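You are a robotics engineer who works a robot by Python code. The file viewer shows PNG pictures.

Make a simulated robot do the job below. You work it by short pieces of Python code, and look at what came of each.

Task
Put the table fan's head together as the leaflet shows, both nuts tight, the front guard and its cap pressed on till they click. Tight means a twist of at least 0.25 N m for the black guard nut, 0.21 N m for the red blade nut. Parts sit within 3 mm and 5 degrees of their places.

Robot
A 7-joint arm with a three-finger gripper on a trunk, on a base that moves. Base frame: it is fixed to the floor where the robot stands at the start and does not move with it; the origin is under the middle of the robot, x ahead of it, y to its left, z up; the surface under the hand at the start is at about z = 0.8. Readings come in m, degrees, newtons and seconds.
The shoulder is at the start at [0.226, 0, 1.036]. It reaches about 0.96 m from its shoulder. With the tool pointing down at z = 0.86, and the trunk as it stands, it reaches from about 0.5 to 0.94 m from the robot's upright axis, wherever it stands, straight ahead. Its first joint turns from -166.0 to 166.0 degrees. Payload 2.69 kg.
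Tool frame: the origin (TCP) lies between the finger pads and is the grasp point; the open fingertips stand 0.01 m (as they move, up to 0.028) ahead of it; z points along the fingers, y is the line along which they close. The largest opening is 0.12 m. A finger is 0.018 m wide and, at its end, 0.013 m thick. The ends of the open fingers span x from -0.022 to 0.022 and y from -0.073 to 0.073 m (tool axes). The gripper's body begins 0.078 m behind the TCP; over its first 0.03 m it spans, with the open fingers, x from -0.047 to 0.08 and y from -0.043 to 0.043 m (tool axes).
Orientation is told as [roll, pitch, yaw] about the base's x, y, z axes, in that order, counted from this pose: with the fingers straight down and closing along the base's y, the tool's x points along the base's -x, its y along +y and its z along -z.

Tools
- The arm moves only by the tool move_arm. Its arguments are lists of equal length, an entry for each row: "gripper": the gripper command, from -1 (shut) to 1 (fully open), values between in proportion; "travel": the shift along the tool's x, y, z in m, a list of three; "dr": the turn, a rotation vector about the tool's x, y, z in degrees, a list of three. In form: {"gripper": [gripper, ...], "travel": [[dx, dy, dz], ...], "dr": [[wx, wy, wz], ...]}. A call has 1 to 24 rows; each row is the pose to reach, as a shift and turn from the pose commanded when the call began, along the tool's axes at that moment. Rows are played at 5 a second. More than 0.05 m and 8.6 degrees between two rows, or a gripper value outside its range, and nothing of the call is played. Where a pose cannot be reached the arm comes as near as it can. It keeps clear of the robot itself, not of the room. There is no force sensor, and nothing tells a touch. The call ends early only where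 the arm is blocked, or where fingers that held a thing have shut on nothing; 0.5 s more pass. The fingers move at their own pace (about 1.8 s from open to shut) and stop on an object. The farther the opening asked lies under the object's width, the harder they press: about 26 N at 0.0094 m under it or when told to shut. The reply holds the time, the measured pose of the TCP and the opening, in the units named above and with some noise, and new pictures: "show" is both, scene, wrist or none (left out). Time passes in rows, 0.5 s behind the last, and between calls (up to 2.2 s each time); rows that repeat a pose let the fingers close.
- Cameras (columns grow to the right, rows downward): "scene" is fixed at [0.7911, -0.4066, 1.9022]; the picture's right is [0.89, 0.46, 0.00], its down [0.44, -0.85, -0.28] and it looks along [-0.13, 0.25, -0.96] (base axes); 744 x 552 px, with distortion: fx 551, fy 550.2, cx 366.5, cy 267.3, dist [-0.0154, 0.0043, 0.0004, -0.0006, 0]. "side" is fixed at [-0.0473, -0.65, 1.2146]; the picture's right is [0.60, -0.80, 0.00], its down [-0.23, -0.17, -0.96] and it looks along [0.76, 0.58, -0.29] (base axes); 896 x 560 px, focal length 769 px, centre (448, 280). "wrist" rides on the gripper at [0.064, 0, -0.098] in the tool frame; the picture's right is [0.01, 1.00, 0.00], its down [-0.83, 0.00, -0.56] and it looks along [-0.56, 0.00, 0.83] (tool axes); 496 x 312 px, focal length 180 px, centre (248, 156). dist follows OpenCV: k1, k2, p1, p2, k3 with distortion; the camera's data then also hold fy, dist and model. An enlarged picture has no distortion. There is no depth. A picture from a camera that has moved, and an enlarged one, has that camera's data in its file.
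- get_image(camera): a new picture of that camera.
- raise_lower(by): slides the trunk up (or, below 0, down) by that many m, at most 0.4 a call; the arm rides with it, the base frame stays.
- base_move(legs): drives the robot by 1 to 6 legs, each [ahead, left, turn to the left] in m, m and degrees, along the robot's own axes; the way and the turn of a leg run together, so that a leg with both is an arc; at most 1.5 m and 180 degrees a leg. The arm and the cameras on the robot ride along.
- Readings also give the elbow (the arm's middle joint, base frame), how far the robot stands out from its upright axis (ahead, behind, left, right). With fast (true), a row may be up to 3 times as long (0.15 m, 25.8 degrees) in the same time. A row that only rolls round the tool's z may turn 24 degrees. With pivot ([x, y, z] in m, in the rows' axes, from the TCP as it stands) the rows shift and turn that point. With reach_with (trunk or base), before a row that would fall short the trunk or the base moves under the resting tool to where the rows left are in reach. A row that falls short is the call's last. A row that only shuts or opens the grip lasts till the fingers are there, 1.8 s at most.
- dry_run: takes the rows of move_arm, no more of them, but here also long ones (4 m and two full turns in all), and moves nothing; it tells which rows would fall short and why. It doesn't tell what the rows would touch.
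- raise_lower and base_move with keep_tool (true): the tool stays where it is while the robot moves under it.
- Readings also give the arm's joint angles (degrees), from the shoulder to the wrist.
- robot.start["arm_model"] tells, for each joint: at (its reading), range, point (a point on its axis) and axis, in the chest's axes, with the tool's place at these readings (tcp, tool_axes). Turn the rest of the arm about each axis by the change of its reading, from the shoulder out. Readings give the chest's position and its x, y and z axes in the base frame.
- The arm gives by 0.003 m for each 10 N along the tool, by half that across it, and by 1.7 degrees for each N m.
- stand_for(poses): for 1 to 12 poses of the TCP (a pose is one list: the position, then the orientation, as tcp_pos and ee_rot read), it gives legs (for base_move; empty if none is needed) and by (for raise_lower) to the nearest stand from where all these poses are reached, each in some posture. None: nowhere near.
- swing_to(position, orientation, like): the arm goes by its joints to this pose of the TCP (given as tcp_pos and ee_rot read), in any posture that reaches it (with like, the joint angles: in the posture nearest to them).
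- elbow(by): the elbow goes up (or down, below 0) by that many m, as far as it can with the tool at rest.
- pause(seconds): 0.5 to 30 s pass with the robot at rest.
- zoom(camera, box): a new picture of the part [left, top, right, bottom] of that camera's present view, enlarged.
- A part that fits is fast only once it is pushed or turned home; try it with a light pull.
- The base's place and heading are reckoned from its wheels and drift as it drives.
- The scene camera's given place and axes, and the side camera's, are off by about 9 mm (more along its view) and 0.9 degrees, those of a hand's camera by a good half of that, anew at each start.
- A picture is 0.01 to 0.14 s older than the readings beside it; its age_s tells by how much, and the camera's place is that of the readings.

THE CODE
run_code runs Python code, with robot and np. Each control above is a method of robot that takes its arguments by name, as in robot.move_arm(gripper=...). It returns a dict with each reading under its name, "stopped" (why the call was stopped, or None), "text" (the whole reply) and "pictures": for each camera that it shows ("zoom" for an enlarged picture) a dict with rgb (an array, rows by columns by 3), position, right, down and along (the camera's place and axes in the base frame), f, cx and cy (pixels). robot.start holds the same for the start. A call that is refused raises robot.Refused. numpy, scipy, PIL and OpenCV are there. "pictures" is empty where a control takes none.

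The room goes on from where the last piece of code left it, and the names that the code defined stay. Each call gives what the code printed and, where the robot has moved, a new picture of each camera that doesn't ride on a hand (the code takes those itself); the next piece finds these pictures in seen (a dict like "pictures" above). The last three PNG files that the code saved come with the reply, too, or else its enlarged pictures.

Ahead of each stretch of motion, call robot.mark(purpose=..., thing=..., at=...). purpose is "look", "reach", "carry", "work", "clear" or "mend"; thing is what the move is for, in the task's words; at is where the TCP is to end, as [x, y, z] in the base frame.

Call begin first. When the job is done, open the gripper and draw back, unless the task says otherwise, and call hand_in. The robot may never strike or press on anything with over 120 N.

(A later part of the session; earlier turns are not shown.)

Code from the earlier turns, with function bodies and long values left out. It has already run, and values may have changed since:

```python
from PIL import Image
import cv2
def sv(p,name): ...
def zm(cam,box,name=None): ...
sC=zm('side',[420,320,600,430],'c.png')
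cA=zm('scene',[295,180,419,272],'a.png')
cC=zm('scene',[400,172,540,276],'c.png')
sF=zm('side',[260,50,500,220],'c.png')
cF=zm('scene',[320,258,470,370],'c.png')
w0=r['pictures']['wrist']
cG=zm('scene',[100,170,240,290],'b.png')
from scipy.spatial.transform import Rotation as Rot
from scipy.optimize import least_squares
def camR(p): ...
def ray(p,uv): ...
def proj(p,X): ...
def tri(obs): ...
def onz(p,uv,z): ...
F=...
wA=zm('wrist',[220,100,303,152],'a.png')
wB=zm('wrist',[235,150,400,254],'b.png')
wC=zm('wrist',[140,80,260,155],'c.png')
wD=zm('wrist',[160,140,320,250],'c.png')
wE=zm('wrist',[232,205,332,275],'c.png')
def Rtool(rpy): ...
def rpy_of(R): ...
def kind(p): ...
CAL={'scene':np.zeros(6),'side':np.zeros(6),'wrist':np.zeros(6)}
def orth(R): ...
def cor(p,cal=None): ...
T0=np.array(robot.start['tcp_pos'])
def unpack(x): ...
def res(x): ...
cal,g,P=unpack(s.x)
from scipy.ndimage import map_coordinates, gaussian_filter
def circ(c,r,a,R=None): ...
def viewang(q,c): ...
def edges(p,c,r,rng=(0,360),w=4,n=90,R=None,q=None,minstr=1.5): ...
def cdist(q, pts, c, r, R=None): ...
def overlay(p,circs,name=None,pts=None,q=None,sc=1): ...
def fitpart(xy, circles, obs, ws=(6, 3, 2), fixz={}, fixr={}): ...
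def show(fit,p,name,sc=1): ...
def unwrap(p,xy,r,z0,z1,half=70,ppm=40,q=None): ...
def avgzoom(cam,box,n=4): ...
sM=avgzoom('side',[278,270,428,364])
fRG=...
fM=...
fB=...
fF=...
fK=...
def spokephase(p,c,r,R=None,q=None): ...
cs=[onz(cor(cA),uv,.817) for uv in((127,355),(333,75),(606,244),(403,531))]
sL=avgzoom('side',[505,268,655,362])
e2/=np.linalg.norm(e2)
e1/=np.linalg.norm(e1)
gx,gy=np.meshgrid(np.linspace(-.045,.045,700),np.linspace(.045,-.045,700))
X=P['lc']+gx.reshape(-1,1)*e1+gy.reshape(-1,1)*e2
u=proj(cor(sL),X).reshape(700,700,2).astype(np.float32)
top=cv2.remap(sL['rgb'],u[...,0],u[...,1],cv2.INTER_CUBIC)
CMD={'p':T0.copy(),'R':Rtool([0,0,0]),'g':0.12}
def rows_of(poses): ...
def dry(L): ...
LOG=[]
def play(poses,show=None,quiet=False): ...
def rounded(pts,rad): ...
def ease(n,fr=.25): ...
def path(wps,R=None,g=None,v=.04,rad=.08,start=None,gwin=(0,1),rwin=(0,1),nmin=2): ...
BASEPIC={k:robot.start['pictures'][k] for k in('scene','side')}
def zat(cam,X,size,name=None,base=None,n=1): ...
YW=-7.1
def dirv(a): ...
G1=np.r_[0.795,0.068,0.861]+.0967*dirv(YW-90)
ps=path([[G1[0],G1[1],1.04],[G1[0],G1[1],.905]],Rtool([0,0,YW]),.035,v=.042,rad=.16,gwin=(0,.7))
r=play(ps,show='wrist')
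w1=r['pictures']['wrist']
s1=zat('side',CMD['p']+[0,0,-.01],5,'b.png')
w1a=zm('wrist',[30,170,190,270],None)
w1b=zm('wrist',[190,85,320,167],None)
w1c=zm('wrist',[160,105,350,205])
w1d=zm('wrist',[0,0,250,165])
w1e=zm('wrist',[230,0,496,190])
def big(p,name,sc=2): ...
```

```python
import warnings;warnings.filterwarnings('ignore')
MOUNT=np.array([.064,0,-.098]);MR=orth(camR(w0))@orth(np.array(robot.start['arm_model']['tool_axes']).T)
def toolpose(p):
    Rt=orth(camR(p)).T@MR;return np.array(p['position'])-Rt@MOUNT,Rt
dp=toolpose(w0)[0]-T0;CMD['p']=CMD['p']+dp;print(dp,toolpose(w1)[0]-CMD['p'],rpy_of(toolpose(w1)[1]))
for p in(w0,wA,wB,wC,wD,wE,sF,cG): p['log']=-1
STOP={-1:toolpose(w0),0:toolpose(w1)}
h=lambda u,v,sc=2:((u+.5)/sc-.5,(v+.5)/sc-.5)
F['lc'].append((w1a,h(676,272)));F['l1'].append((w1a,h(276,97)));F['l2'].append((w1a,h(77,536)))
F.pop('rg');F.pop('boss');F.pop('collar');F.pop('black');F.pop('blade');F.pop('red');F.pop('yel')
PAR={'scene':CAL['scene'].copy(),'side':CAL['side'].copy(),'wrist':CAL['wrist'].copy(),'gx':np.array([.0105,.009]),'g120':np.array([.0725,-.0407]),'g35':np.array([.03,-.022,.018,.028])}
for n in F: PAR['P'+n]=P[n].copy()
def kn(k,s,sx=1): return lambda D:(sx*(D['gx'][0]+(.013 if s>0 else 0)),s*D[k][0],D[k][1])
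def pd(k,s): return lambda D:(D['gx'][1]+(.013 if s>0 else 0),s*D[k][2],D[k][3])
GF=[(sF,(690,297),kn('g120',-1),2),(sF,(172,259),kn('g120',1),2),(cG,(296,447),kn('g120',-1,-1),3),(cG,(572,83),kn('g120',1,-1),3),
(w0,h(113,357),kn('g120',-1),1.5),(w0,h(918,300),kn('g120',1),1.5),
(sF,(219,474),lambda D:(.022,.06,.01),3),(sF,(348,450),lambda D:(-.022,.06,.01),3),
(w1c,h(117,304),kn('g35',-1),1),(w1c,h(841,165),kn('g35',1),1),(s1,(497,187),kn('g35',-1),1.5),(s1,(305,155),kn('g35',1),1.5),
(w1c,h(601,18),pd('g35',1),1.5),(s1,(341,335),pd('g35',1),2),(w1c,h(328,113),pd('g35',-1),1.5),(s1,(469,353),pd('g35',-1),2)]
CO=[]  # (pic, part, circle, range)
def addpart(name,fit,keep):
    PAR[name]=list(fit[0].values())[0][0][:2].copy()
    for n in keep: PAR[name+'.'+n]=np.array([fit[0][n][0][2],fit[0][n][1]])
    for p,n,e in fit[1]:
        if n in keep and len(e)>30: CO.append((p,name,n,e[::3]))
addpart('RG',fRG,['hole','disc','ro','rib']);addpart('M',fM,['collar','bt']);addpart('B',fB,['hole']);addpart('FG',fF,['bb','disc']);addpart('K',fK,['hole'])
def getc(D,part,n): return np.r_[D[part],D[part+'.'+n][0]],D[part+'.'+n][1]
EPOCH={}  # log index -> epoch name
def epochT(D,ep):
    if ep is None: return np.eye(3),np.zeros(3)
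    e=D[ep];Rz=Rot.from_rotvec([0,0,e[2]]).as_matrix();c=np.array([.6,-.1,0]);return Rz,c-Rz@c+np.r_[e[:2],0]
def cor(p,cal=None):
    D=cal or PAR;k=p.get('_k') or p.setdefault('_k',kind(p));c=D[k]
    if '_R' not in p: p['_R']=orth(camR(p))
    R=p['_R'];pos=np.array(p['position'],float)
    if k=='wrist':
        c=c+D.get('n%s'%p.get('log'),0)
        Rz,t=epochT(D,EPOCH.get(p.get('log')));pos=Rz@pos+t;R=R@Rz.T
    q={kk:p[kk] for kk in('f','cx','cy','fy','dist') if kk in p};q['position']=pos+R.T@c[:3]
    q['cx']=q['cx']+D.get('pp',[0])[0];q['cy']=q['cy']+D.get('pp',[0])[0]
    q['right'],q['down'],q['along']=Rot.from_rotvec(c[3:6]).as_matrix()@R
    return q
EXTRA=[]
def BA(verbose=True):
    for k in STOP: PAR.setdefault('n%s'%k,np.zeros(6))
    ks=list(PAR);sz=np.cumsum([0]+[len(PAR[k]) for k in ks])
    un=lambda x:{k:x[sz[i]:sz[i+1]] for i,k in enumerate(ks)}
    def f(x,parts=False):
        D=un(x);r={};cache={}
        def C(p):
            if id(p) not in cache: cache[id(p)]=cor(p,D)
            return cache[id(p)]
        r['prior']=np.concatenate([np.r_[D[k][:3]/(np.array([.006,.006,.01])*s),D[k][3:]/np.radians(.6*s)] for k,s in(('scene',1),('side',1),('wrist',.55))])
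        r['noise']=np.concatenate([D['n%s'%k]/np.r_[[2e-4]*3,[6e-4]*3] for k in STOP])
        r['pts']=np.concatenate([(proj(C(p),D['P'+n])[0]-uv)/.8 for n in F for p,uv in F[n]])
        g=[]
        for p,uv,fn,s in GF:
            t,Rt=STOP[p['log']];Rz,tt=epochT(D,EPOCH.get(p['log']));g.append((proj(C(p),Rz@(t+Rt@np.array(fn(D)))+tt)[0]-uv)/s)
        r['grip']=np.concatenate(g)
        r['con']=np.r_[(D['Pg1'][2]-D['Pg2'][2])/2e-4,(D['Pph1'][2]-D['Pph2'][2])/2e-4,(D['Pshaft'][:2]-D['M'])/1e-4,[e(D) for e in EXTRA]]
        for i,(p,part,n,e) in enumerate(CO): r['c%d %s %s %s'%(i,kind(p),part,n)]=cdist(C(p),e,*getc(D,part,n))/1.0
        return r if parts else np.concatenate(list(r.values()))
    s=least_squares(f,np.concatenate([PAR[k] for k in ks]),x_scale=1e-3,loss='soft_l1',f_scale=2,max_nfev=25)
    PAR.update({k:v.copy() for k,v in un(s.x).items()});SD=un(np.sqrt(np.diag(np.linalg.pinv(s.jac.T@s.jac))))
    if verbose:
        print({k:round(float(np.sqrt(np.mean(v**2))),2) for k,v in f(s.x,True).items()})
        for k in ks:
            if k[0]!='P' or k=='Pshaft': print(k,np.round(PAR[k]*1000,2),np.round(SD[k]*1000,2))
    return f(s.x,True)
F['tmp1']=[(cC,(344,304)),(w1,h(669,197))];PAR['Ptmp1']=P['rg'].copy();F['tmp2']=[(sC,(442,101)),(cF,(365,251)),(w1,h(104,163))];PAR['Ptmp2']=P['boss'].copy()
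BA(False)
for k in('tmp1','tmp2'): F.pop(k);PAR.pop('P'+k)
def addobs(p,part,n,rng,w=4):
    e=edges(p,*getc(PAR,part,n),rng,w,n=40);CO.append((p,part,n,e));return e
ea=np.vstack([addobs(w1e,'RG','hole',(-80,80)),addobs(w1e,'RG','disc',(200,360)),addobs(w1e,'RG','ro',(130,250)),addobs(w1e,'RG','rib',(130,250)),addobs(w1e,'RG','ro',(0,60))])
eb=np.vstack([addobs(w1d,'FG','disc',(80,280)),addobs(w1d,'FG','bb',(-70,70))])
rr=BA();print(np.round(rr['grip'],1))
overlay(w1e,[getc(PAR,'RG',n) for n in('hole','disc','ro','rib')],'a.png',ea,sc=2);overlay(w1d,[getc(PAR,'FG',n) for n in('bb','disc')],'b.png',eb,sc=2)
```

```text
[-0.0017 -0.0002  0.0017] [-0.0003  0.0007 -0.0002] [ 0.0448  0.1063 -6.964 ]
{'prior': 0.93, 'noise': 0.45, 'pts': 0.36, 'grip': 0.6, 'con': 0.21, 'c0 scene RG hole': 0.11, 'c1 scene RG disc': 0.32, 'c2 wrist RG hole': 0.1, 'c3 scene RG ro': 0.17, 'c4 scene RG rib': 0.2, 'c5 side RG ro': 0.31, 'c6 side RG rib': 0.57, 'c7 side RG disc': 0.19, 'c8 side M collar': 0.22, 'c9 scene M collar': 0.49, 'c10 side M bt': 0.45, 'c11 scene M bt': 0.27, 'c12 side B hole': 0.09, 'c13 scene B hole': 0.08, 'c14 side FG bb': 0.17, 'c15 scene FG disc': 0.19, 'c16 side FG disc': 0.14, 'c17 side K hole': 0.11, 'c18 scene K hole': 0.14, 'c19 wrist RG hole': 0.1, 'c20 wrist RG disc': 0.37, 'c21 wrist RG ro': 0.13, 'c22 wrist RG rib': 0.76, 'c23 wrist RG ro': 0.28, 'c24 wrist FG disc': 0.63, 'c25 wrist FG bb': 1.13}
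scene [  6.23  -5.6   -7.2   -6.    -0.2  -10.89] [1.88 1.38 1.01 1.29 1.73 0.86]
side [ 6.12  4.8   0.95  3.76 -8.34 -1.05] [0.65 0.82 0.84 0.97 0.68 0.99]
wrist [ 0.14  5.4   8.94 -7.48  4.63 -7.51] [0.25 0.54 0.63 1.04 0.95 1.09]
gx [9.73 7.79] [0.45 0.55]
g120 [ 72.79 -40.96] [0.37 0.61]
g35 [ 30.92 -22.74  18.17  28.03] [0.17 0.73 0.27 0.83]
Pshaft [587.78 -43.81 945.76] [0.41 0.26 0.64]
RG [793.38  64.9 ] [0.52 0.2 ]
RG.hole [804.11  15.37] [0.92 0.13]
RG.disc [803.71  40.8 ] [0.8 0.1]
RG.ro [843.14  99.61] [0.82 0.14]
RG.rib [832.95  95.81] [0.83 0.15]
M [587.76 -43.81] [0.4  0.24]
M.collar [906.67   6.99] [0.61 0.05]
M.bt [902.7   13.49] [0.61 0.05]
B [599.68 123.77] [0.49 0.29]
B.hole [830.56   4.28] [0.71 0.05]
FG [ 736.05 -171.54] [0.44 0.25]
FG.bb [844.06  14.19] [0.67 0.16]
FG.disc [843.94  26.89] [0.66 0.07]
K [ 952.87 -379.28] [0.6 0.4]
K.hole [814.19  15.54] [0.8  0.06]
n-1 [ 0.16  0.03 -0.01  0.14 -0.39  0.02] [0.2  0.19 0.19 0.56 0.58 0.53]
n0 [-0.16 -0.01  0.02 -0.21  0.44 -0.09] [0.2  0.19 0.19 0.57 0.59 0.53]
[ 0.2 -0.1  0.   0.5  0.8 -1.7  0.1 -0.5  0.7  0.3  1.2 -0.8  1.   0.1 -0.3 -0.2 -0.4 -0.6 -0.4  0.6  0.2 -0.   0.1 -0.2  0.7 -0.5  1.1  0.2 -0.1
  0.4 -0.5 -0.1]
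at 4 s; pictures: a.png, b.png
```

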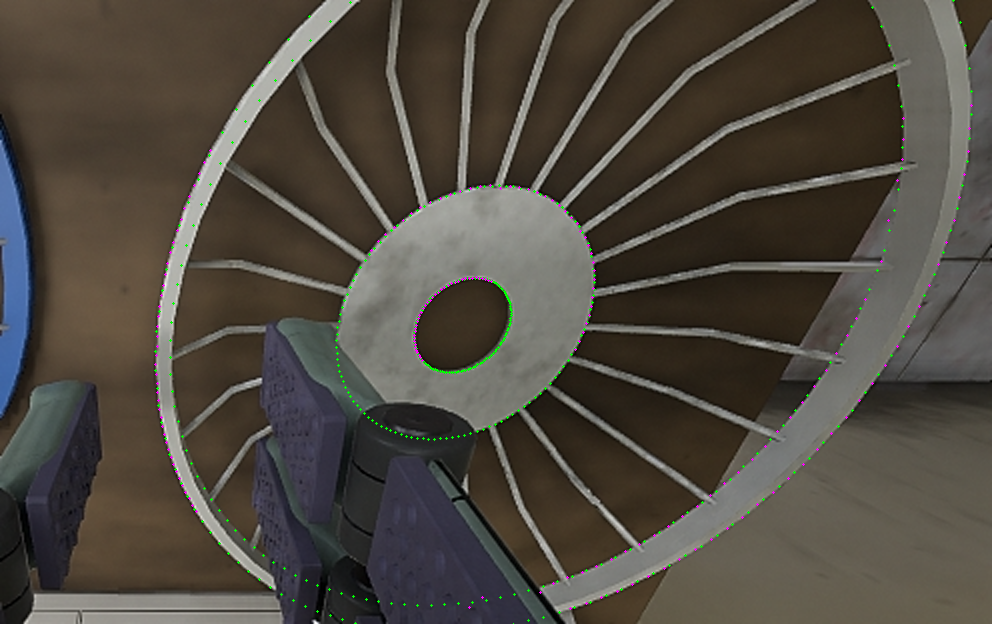

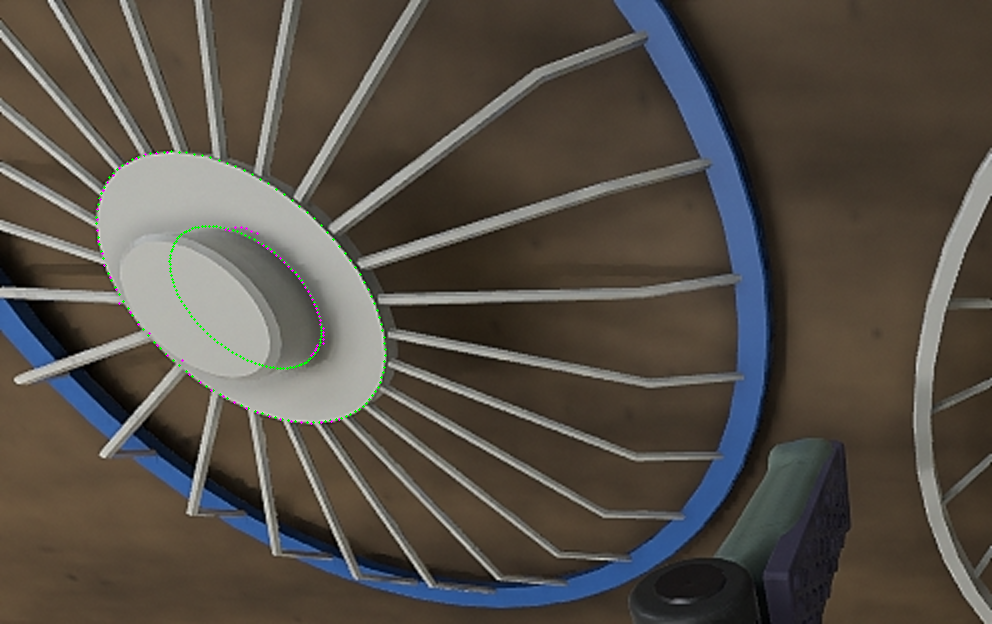

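```python
ph=spokephase(cC,np.r_[PAR['RG'],.807],.06);print(ph);YW=ph if ph<0 else ph-15
G1=np.r_[PAR['RG'],0.8585]+.0965*dirv(YW-90)
robot.mark(purpose='reach',thing='rear guard',at=G1.tolist())
ps=path([G1+[0,0,.02],G1],Rtool([0,0,YW]),.022,v=.015,rad=.02)
ps+=[(G1,Rtool([0,0,YW]),0.0)]*2
r=play(ps)
def stop(name=None):
    w=robot.get_image(camera='wrist')['pictures']['wrist'];w['log']=len(LOG)-1;t,Rt=toolpose(w)
    print('true-cmd mm',np.round((t-CMD['p'])*1000,2),'deg',np.round(Rot.from_matrix(Rt@CMD['R'].T).as_rotvec(degrees=True),2))
    if name: big(w,name)
    return w
w2=stop('a.png');s2=zat('side',CMD['p']+[0,0,-.01],6,'b.png')
```

```text
-7.447521004155017
t 6.5 tcp [0.7803, -0.0291, 0.8564] [0.1, 0.1, -7.5] w 0.0061 err mm [-0.6  1.7 -2.1] deg [ 0.11  0.09 -0.05] q [-42.1, 94.6, 86.5, 90.1, -94.8, -93.6, -40.7] stopped None
true-cmd mm [0.83 1.23 0.22] deg [-0.04  0.07 -0.17]
at 7 s; pictures: scene, side, a.png, b.png
```

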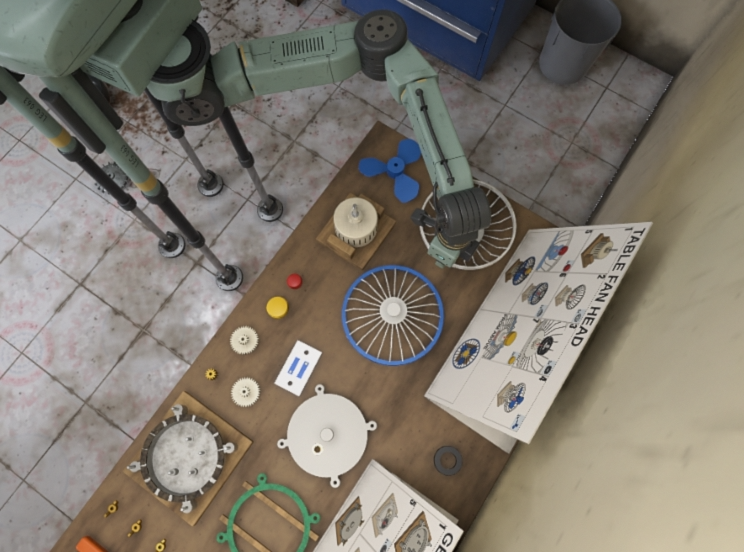

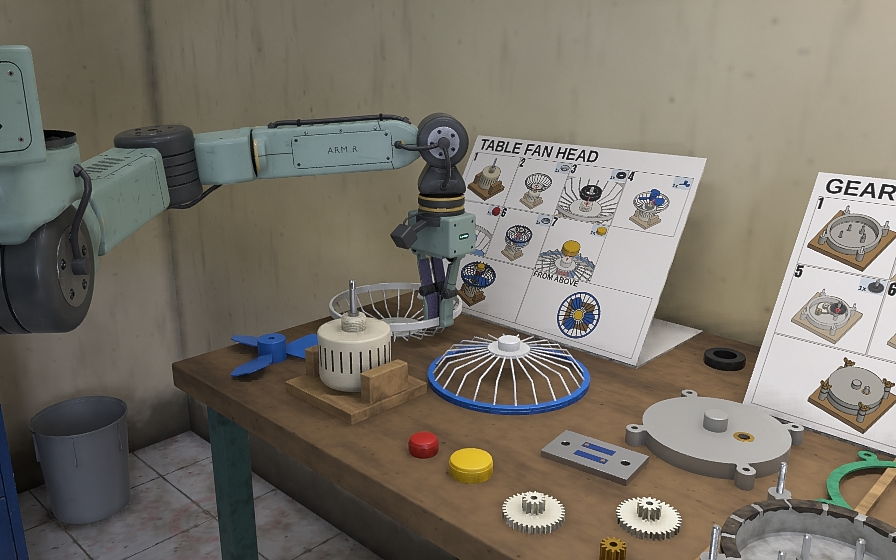

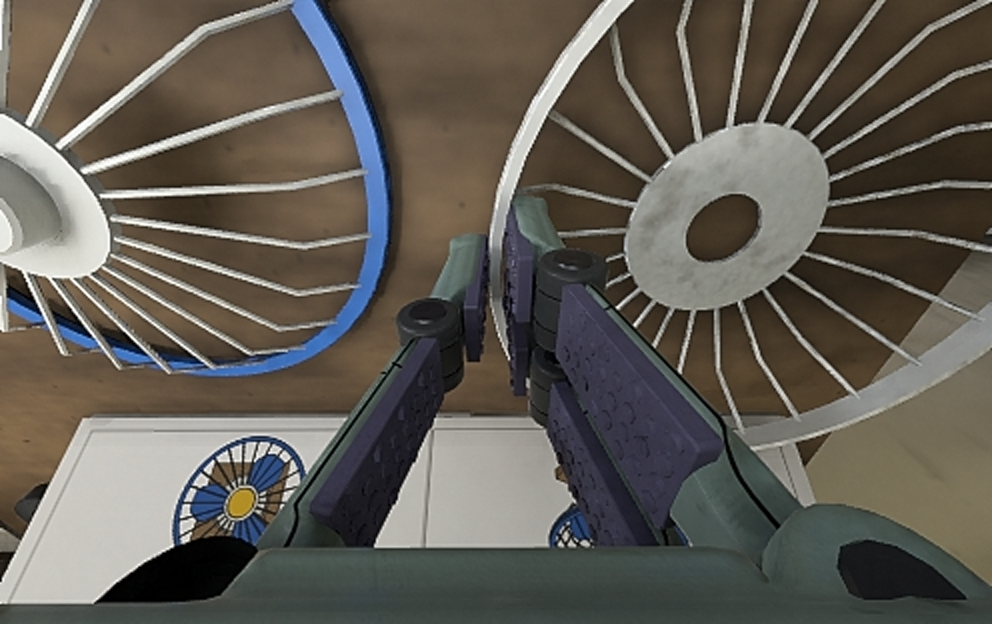

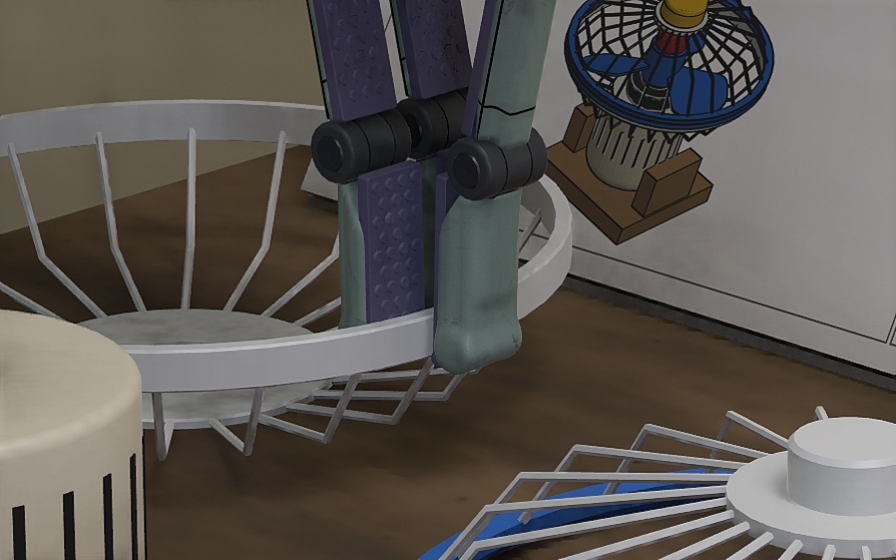

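```python
def wz(box,name=None,n=1):
    z=avgzoom('wrist',box,n);z['log']=len(LOG)-1
    if name: big(z,name)
    return z
w2a=wz([0,190,170,297]);w2d=wz([0,30,250,200]);w2e=wz([230,20,496,230])
robot.mark(purpose='carry',thing='rear guard',at=(np.r_[PAR['M'],0.945]+.0965*dirv(YW-90)).tolist())
r=play(path([G1+[0,0,.10],G1+[-.04,-.02,.165]],v=.028,rad=.06))
w3=stop('a.png');s3=zat('side',CMD['p']+[0.01,.097,-.04],4,'b.png')
```

```text
t 8.7 tcp [0.74, -0.0505, 1.0215] [-0.1, 0.1, -7.6] w 0.0061 err mm [-0.9  0.3 -2. ] deg [-0.09  0.11 -0.15] q [-41.5, 106.7, 73.8, 88.9, -107.3, -105.8, -44.8] stopped None
true-cmd mm [ 0.33  0.12 -0.77] deg [-0.18  0.09 -0.05]
at 9 s; pictures: scene, side, a.png, b.png
```

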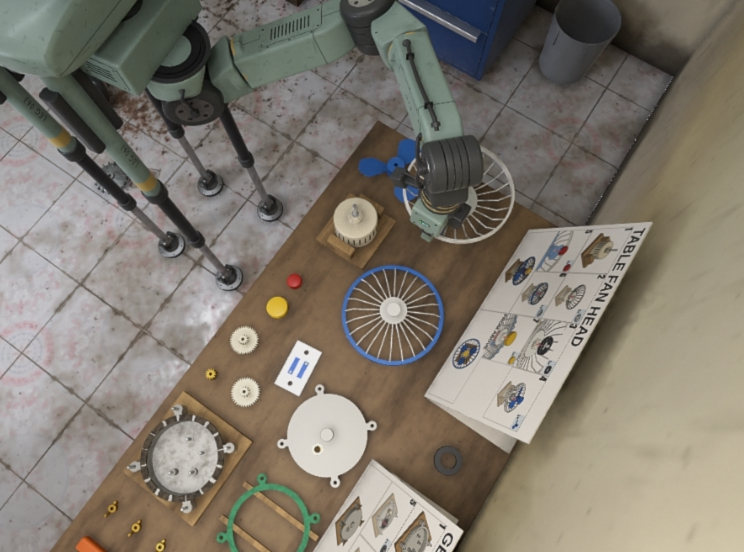

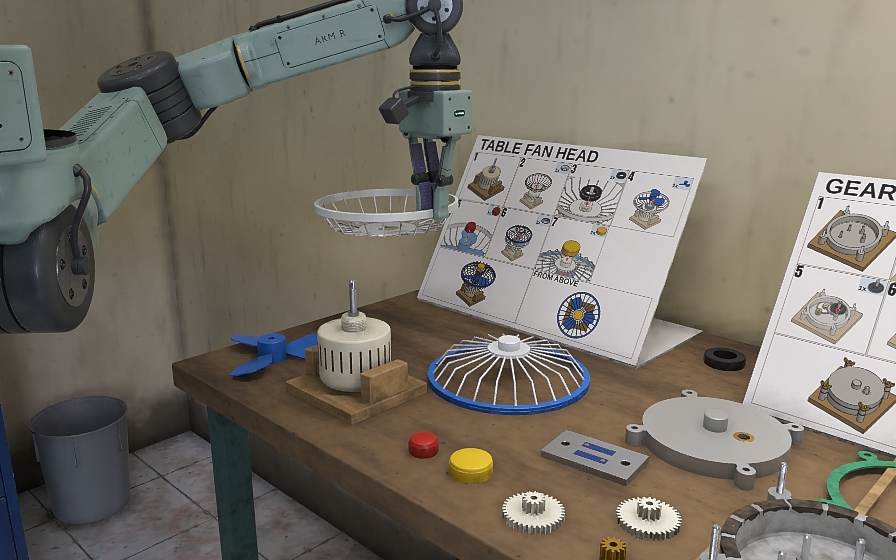

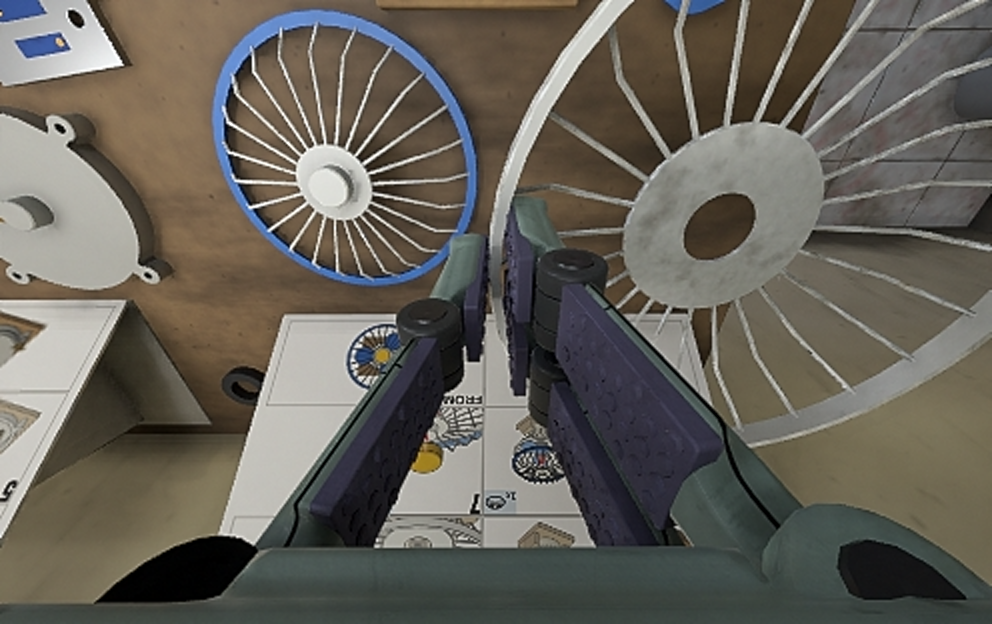

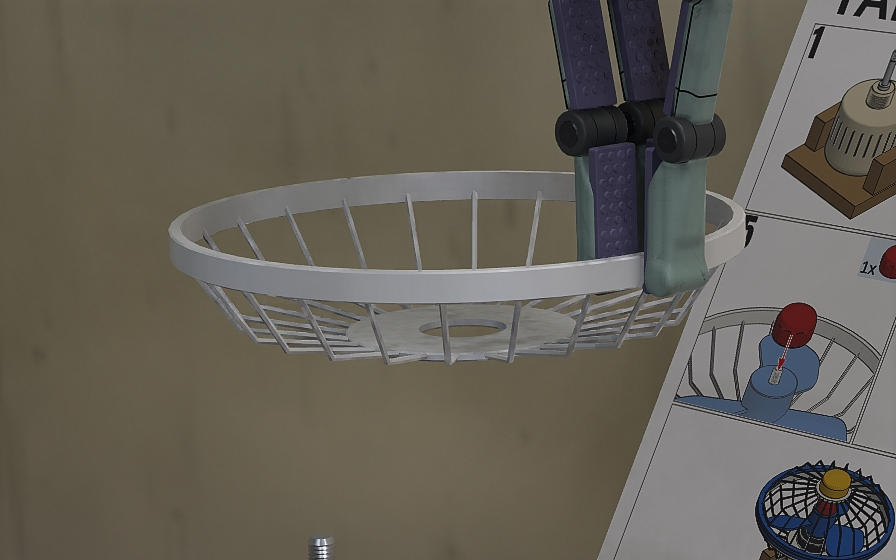

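```python
w3e=wz([230,20,496,230]);w3d=wz([60,0,290,150]);w3a=wz([95,145,225,225],'a.png');w3b=wz([0,0,130,82],'b.png')
c3=zat('scene',CMD['p']+[0.01,.097,-.04],4.5)
STOP[1]=toolpose(w2);STOP[2]=toolpose(w3)
def fitpose(c,model,obs,ws=(8,4,2,2),tilt=(0,0),qs={},tp=.2,verbose=True):
    x=np.r_[c,tilt];x0=x.copy()
    def get(x,n):
        R=Rot.from_rotvec([x[3],x[4],0]).as_matrix();return x[:3]+R@[0,0,model[n][0]],model[n][1],R
    Q=lambda p:qs.get(id(p)) or cor(p)
    for w in ws:
        E=[]
        for p,n,rng in obs:
            cc,r,R=get(x,n);E.append((Q(p),n,edges(p,cc,r,rng,w,n=60,R=R,q=Q(p))))
        f=lambda x:np.concatenate([cdist(q,e,*get(x,n)) for q,n,e in E]+[(x-x0)/np.r_[.02,.02,.02,tp,tp]])
        x=least_squares(f,x,loss='soft_l1',f_scale=.5,x_scale=1e-3).x
    if verbose: print('pos',np.round(x[:3]*1000,2),'tilt deg',np.round(np.degrees(x[3:]),2),[(len(e),round(float(np.median(abs(cdist(q,e,*get(x,n))))),2)) for q,n,e in E])
    return {n:get(x,n) for n in model},[(o[0],n,e) for o,(q,n,e) in zip(obs,E)],x
RGM={'hole':(.0035,.0154),'disc':(.0034,.0408),'ro':(.0428,.0996),'rib':(.0327,.0958),'rob':(.0327,.0996)}
c0=CMD['p']+.096*dirv(YW+90)+[0,0,-.0605]
f3=fitpose(c0,RGM,[(w3e,'hole',(-80,80)),(w3e,'disc',(100,360)),(w3e,'ro',(100,250)),(w3e,'ro',(0,60)),(s3,'ro',(170,260)),(s3,'rob',(-80,20)),(s3,'hole',(-80,80)),(c3,'ro',(100,160)),(c3,'rob',(-10,80))],tilt=(-.02,0))
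show(f3,s3,'c.png')
```

```text
pos [753.68  43.76 964.  ] tilt deg [-1.15  0.14] [(60, 0.99), (59, 0.43), (33, 0.17), (38, 0.54), (60, 0.17), (60, 0.24), (58, 0.5), (60, 0.44), (58, 0.15)]
at 9 s; pictures: a.png, b.png, c.png
```

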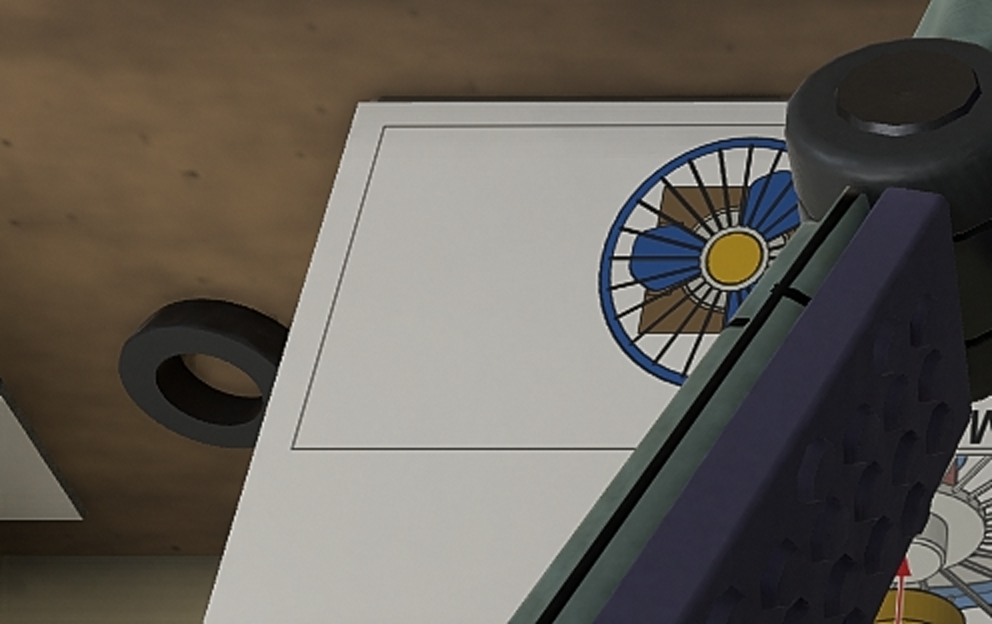

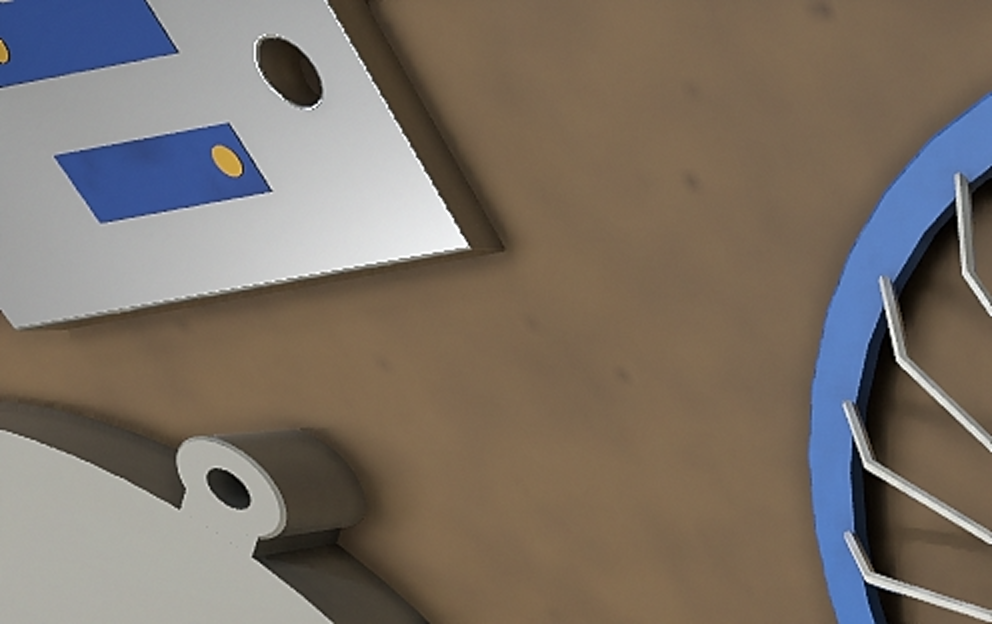

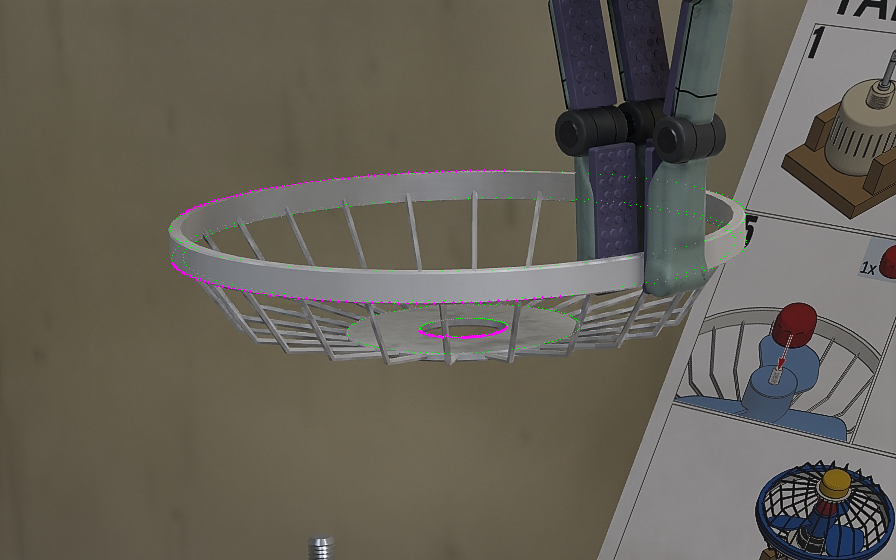

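```python
F['lc'].append((w3a,h(734,258)));F['l1'].append((w3a,h(384,126)));F['l2'].append((w3a,h(292,448)))
F['ph1'].append((w3b,h(288,71)));F['pd1'].append((w3b,h(227,160)));F['ear'].append((w3b,h(228,488)))
addobs(w3d,'FG','disc',(80,280));addobs(w2d,'FG','disc',(-20,110));addobs(w3a,'K','hole',(100,260),3)
rr=BA(False)
print({k:np.round(PAR[k]*1000,2) for k in('scene','side','wrist','M','FG','K','B','n-1','n0','n1','n2','M.bt')},np.sqrt(np.mean(rr['pts']**2)))
f3=fitpose(f3[2][:3],RGM,[(w3e,'hole',(-80,80)),(w3e,'disc',(100,360)),(w3e,'ro',(100,250)),(w3e,'ro',(0,60)),(s3,'ro',(170,260)),(s3,'rob',(-80,20)),(s3,'hole',(-80,80)),(c3,'ro',(100,160)),(c3,'rob',(-10,80))],tilt=f3[2][3:])
def hold(x):
    # part pose in the commanded tool frame
    return CMD['R'].T@(x[:3]-CMD['p']),CMD['R'].T@Rot.from_rotvec([x[3],x[4],0]).as_matrix()[:,2]
def level(x): return Rot.from_rotvec([-x[3],-x[4],0]).as_matrix()@CMD['R']
off,ax=hold(f3[2]);Rl=level(f3[2]);print(off,rpy_of(Rl))
tg=lambda z:np.r_[PAR['M'],z]-Rl@off
r=play(path([tg(.975),tg(.910)],Rl,v=.025,rad=.03,rwin=(0,.6)))
w4=stop('a.png');s4=zat('side',np.r_[PAR['M'],.925],4.5,'b.png');c4=zat('scene',np.r_[PAR['M'],.925],4.5)
w4e=zat('wrist',np.r_[PAR['M'],.912],3);big(w4e,'c.png')
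```

```text
{'scene': array([  6.4 ,  -5.56,  -7.83,  -5.95,  -0.17, -10.81]), 'side': array([ 6.19,  5.16,  0.52,  3.23, -8.38, -0.8 ]), 'wrist': array([ 0.06,  5.2 ,  8.65, -7.25,  4.81, -7.62]), 'M': array([587.89, -43.79]), 'FG': array([ 736.29, -171.61]), 'K': array([ 953.21, -379.43]), 'B': array([599.81, 123.85]), 'n-1': array([ 0.19,  0.11,  0.03,  0.35, -0.49,  0.02]), 'n0': array([-0.09,  0.32,  0.21,  0.25,  0.02,  0.05]), 'n1': array([ 0.03, -0.39, -0.09, -0.24,  0.09, -0.4 ]), 'n2': array([-0.11, -0.07, -0.12, -0.44,  0.41,  0.25]), 'M.bt': array([902.74,  13.51])} 0.36566785302201466
pos [753.68  43.77 964.13] tilt deg [-1.08  0.19] [(60, 0.28), (59, 0.49), (33, 0.55), (38, 1.03), (60, 0.26), (60, 0.3), (59, 0.31), (60, 0.15), (58, 0.33)]
[-0.0004  0.0954  0.0594] [ 1.1003 -0.0511 -7.448 ]
t 11.7 tcp [0.5755, -0.1389, 0.966] [1.1, 0.0, -7.2] w 0.0061 err mm [ 0.6  0.6 -1.5] deg [0.01 0.05 0.25] q [-42.8, 107.2, 71.9, 121.8, -114.0, -96.5, -75.5] stopped None
true-cmd mm [-0.07  0.17  0.04] deg [-0.05  0.11  0.12]
at 12 s; pictures: scene, side, a.png, b.png, c.png
```

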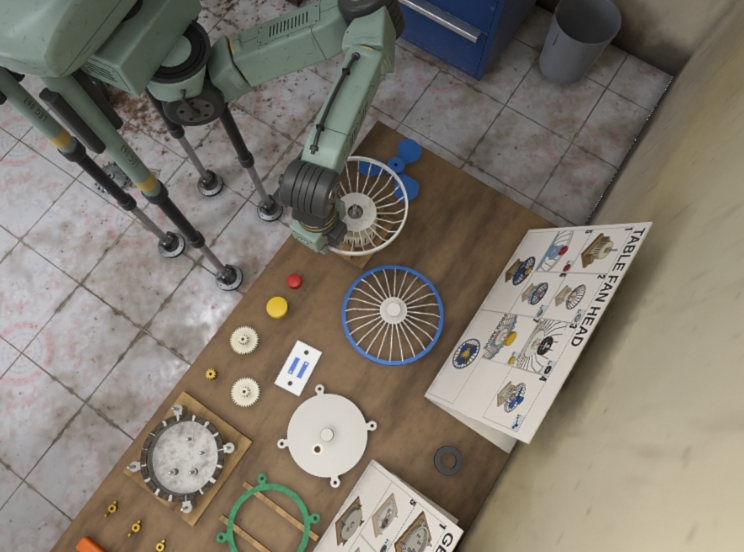

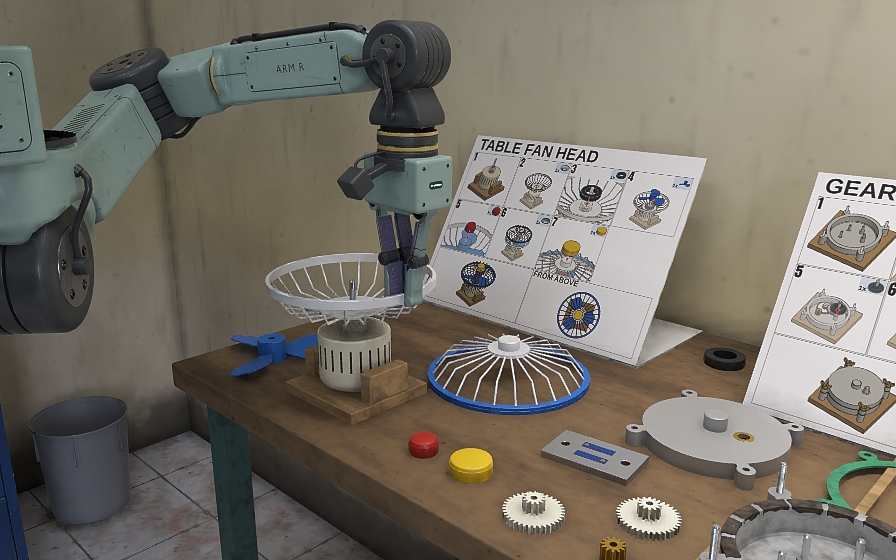

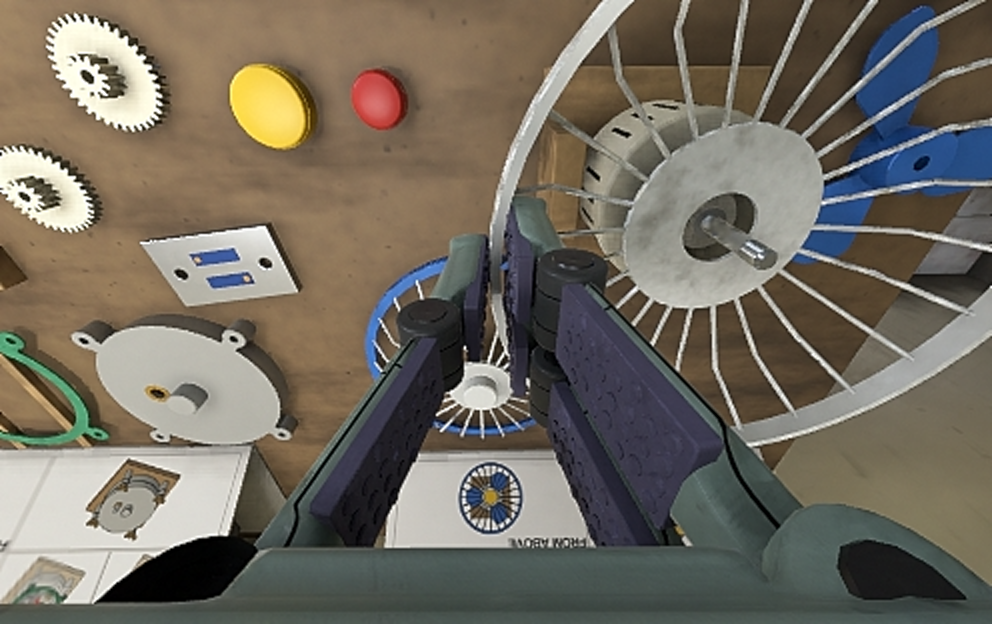

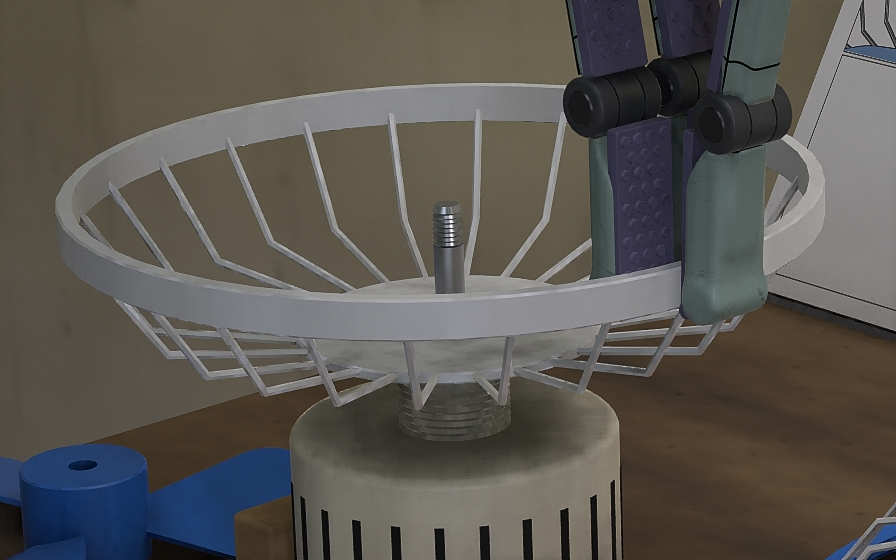

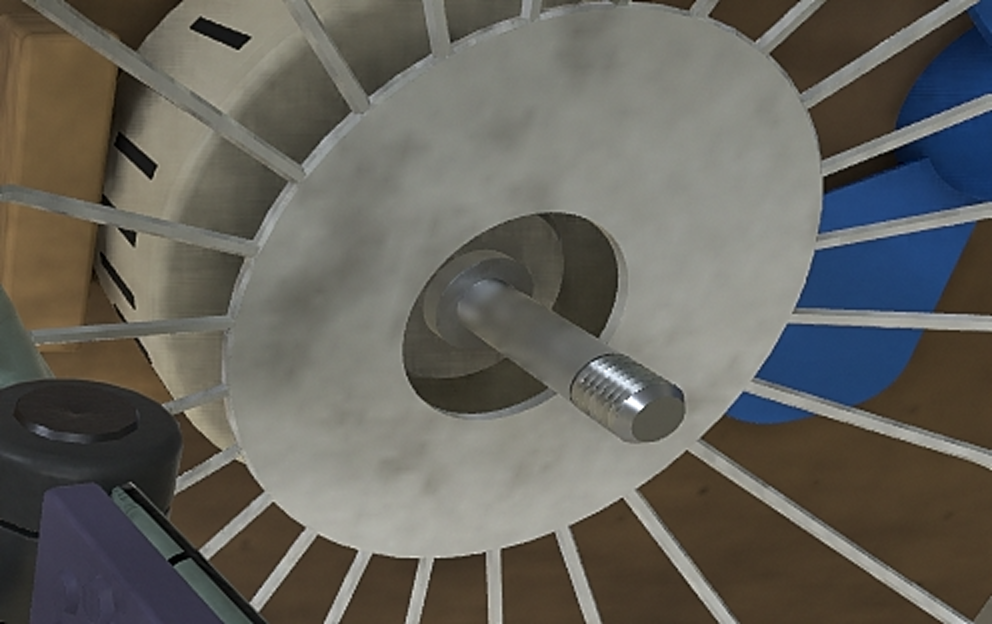

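```python
STOP[3]=toolpose(w4)
F['shaft'].append((w4e,h(657,418)))
w4a=wz([0,10,215,145],'a.png');w4b=wz([60,100,190,182],'b.png');w4c=zat('wrist',np.r_[PAR['B'],.83],6);w4f=wz([230,20,496,230])
addobs(w4c,'B','hole',(0,360),4);addobs(w4e,'M','bt',(80,250),3)
f4=fitpose(np.r_[PAR['M'],.910],RGM,[(w4e,'hole',(-80,80)),(w4e,'disc',(100,260)),(s4,'ro',(170,260)),(s4,'rob',(-80,20)),(c4,'ro',(100,180)),(c4,'rob',(-10,80)),(c4,'disc',(95,180))],ws=(4,2,2))
show(f4,c4,'c.png')
```

```text
pos [587.95 -43.15 910.2 ] tilt deg [-0.05 -0.03] [(60, 0.61), (58, 0.4), (60, 0.53), (60, 0.32), (60, 0.19), (57, 0.76), (59, 0.41)]
at 12 s; pictures: a.png, b.png, c.png
```

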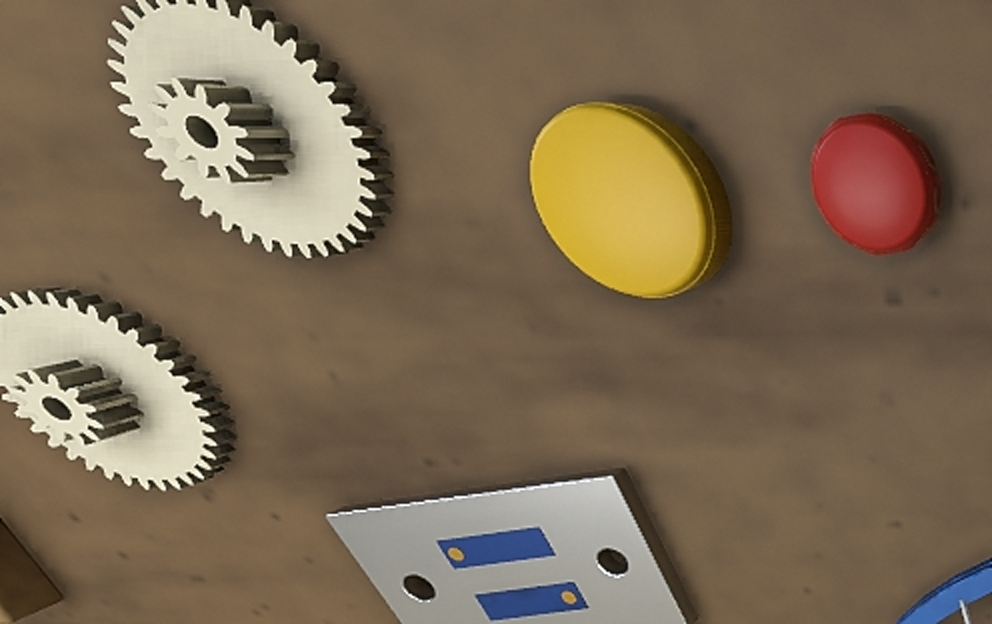

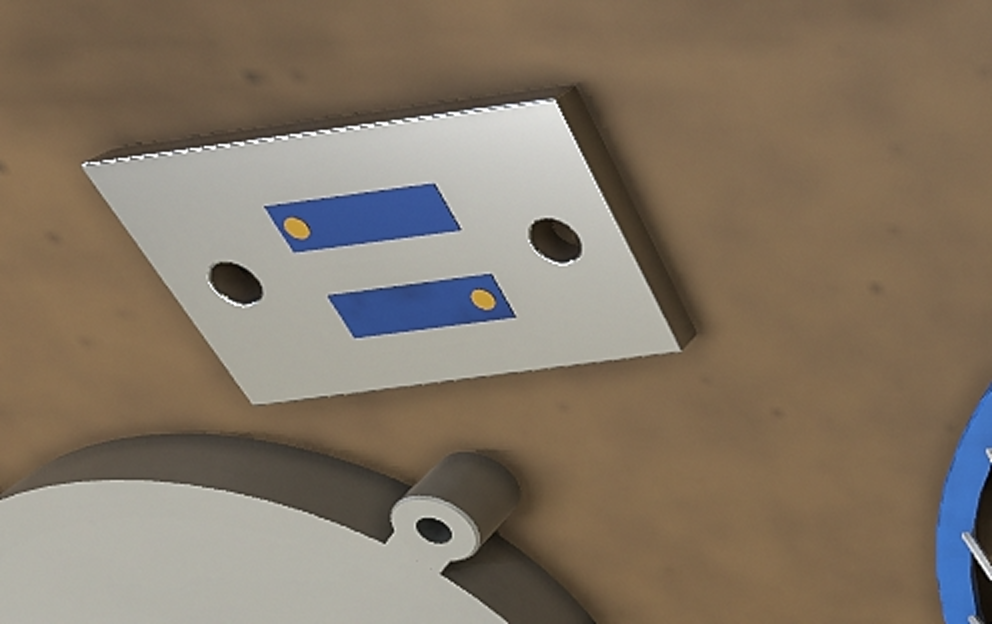

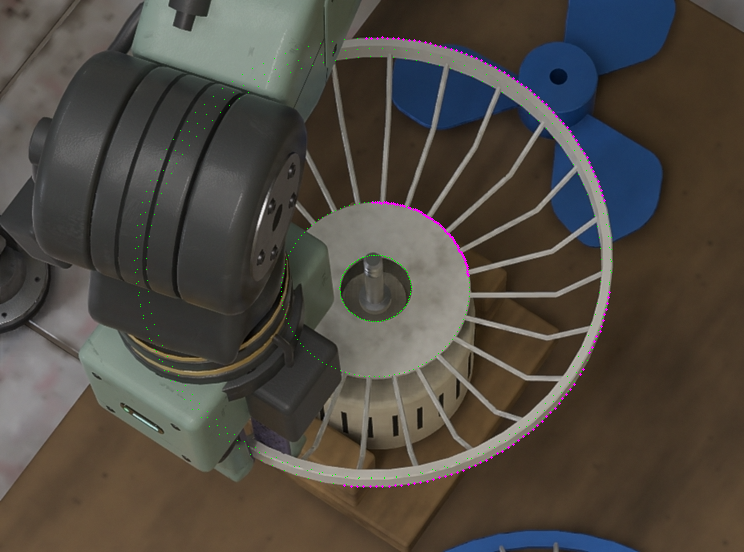

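```python
F['g1'].append((w4a,h(201,131)));F['g2'].append((w4a,h(56,408)));F['ph1'].append((w4b,h(555,241)));F['ph2'].append((w4b,h(236,284)));F['pd1'].append((w4b,h(483,299)));F['pd2'].append((w4b,h(297,228)));F['ear'].append((w4b,h(433,530)))
rr=BA(False)
print({k:np.round(PAR[k]*1000,2) for k in('scene','side','wrist','M','FG','K','B','n-1','n0','n1','n2','n3','M.bt','M.collar','Pshaft')},np.sqrt(np.mean(rr['pts']**2)))
q=cor(sM);a0=viewang(q,np.r_[PAR['M'],.89])
for z in(.885,.886,.887,.888): print(z,proj(q,circ(np.r_[PAR['M'],z],.0145,np.array([a0]))))
f4=fitpose(f4[2][:3],RGM,[(w4e,'hole',(-80,80)),(w4e,'disc',(100,260)),(s4,'ro',(170,260)),(s4,'rob',(-80,20)),(c4,'ro',(100,180)),(c4,'rob',(-10,80)),(c4,'disc',(95,180)),(c4,'hole',(-80,80))],ws=(3,2))
d=np.r_[PAR['M']-f4[2][:2],0];print(d)
p0=CMD['p'].copy()
r=play(path([p0+d+[0,0,-.005],p0+d+[0,0,.8865-f4[2][2]]],v=.005,rad=.003))
w5=stop();s5=zat('side',np.r_[PAR['M'],.91],4.5,'b.png');c5=zat('scene',np.r_[PAR['M'],.91],4.5)
w5e=zat('wrist',np.r_[PAR['M'],.895],3);big(w5e,'c.png')
f5=fitpose(np.r_[PAR['M'],.887],RGM,[(w5e,'disc',(100,260)),(s5,'ro',(170,260)),(s5,'rob',(-80,20)),(c5,'ro',(100,180)),(c5,'rob',(-10,80))],ws=(5,3,2))
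```

```text
{'scene': array([  7.19,  -5.31,  -7.97,  -6.18,   0.54, -11.36]), 'side': array([ 5.88,  4.94,  0.37,  3.67, -8.69, -1.29]), 'wrist': array([ 0.04,  5.13,  8.98, -7.33,  4.68, -7.54]), 'M': array([587.92, -43.67]), 'FG': array([ 736.29, -171.59]), 'K': array([ 953.17, -379.56]), 'B': array([599.85, 123.98]), 'n-1': array([ 0.17,  0.07, -0.05,  0.2 , -0.38, -0.11]), 'n0': array([-0.08,  0.27,  0.13,  0.17,  0.09, -0.13]), 'n1': array([ 0.02, -0.45, -0.12, -0.26,  0.12, -0.43]), 'n2': array([-0.09, -0.09, -0.19, -0.68,  0.66,  0.07]), 'n3': array([-0.  ,  0.11,  0.27,  0.44, -0.4 ,  0.56]), 'M.bt': array([902.56,  13.51]), 'M.collar': array([906.54,   7.  ]), 'Pshaft': array([587.94, -43.63, 945.89])} 0.4238912346964356
0.885 [[454.5179 375.282 ]]
0.886 [[454.3477 370.5865]]
0.887 [[454.1773 365.8881]]
0.888 [[454.0069 361.1866]]
pos [588.15 -43.13 910.  ] tilt deg [-0.06 -0.03] [(60, 0.2), (56, 0.73), (60, 0.5), (60, 0.5), (60, 0.2), (59, 0.52), (60, 0.15), (60, 0.15)]
[-0.0002 -0.0005  0.    ]
t 13.2 tcp [0.5753, -0.1391, 0.9437] [1.1, 0.1, -7.3] w 0.0061 err mm [ 0.6  0.9 -0.3] deg [0.02 0.15 0.15] q [-42.9, 106.3, 74.9, 123.5, -111.7, -94.2, -76.1] stopped None
true-cmd mm [-0.33 -0.79  0.51] deg [-0.01  0.04  0.06]
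pos [587.78 -43.8  886.72] tilt deg [-0.06 -0.09] [(38, 0.91), (60, 0.17), (57, 0.46), (60, 0.13), (56, 0.41)]
at 13 s; pictures: scene, side, b.png, c.png
```

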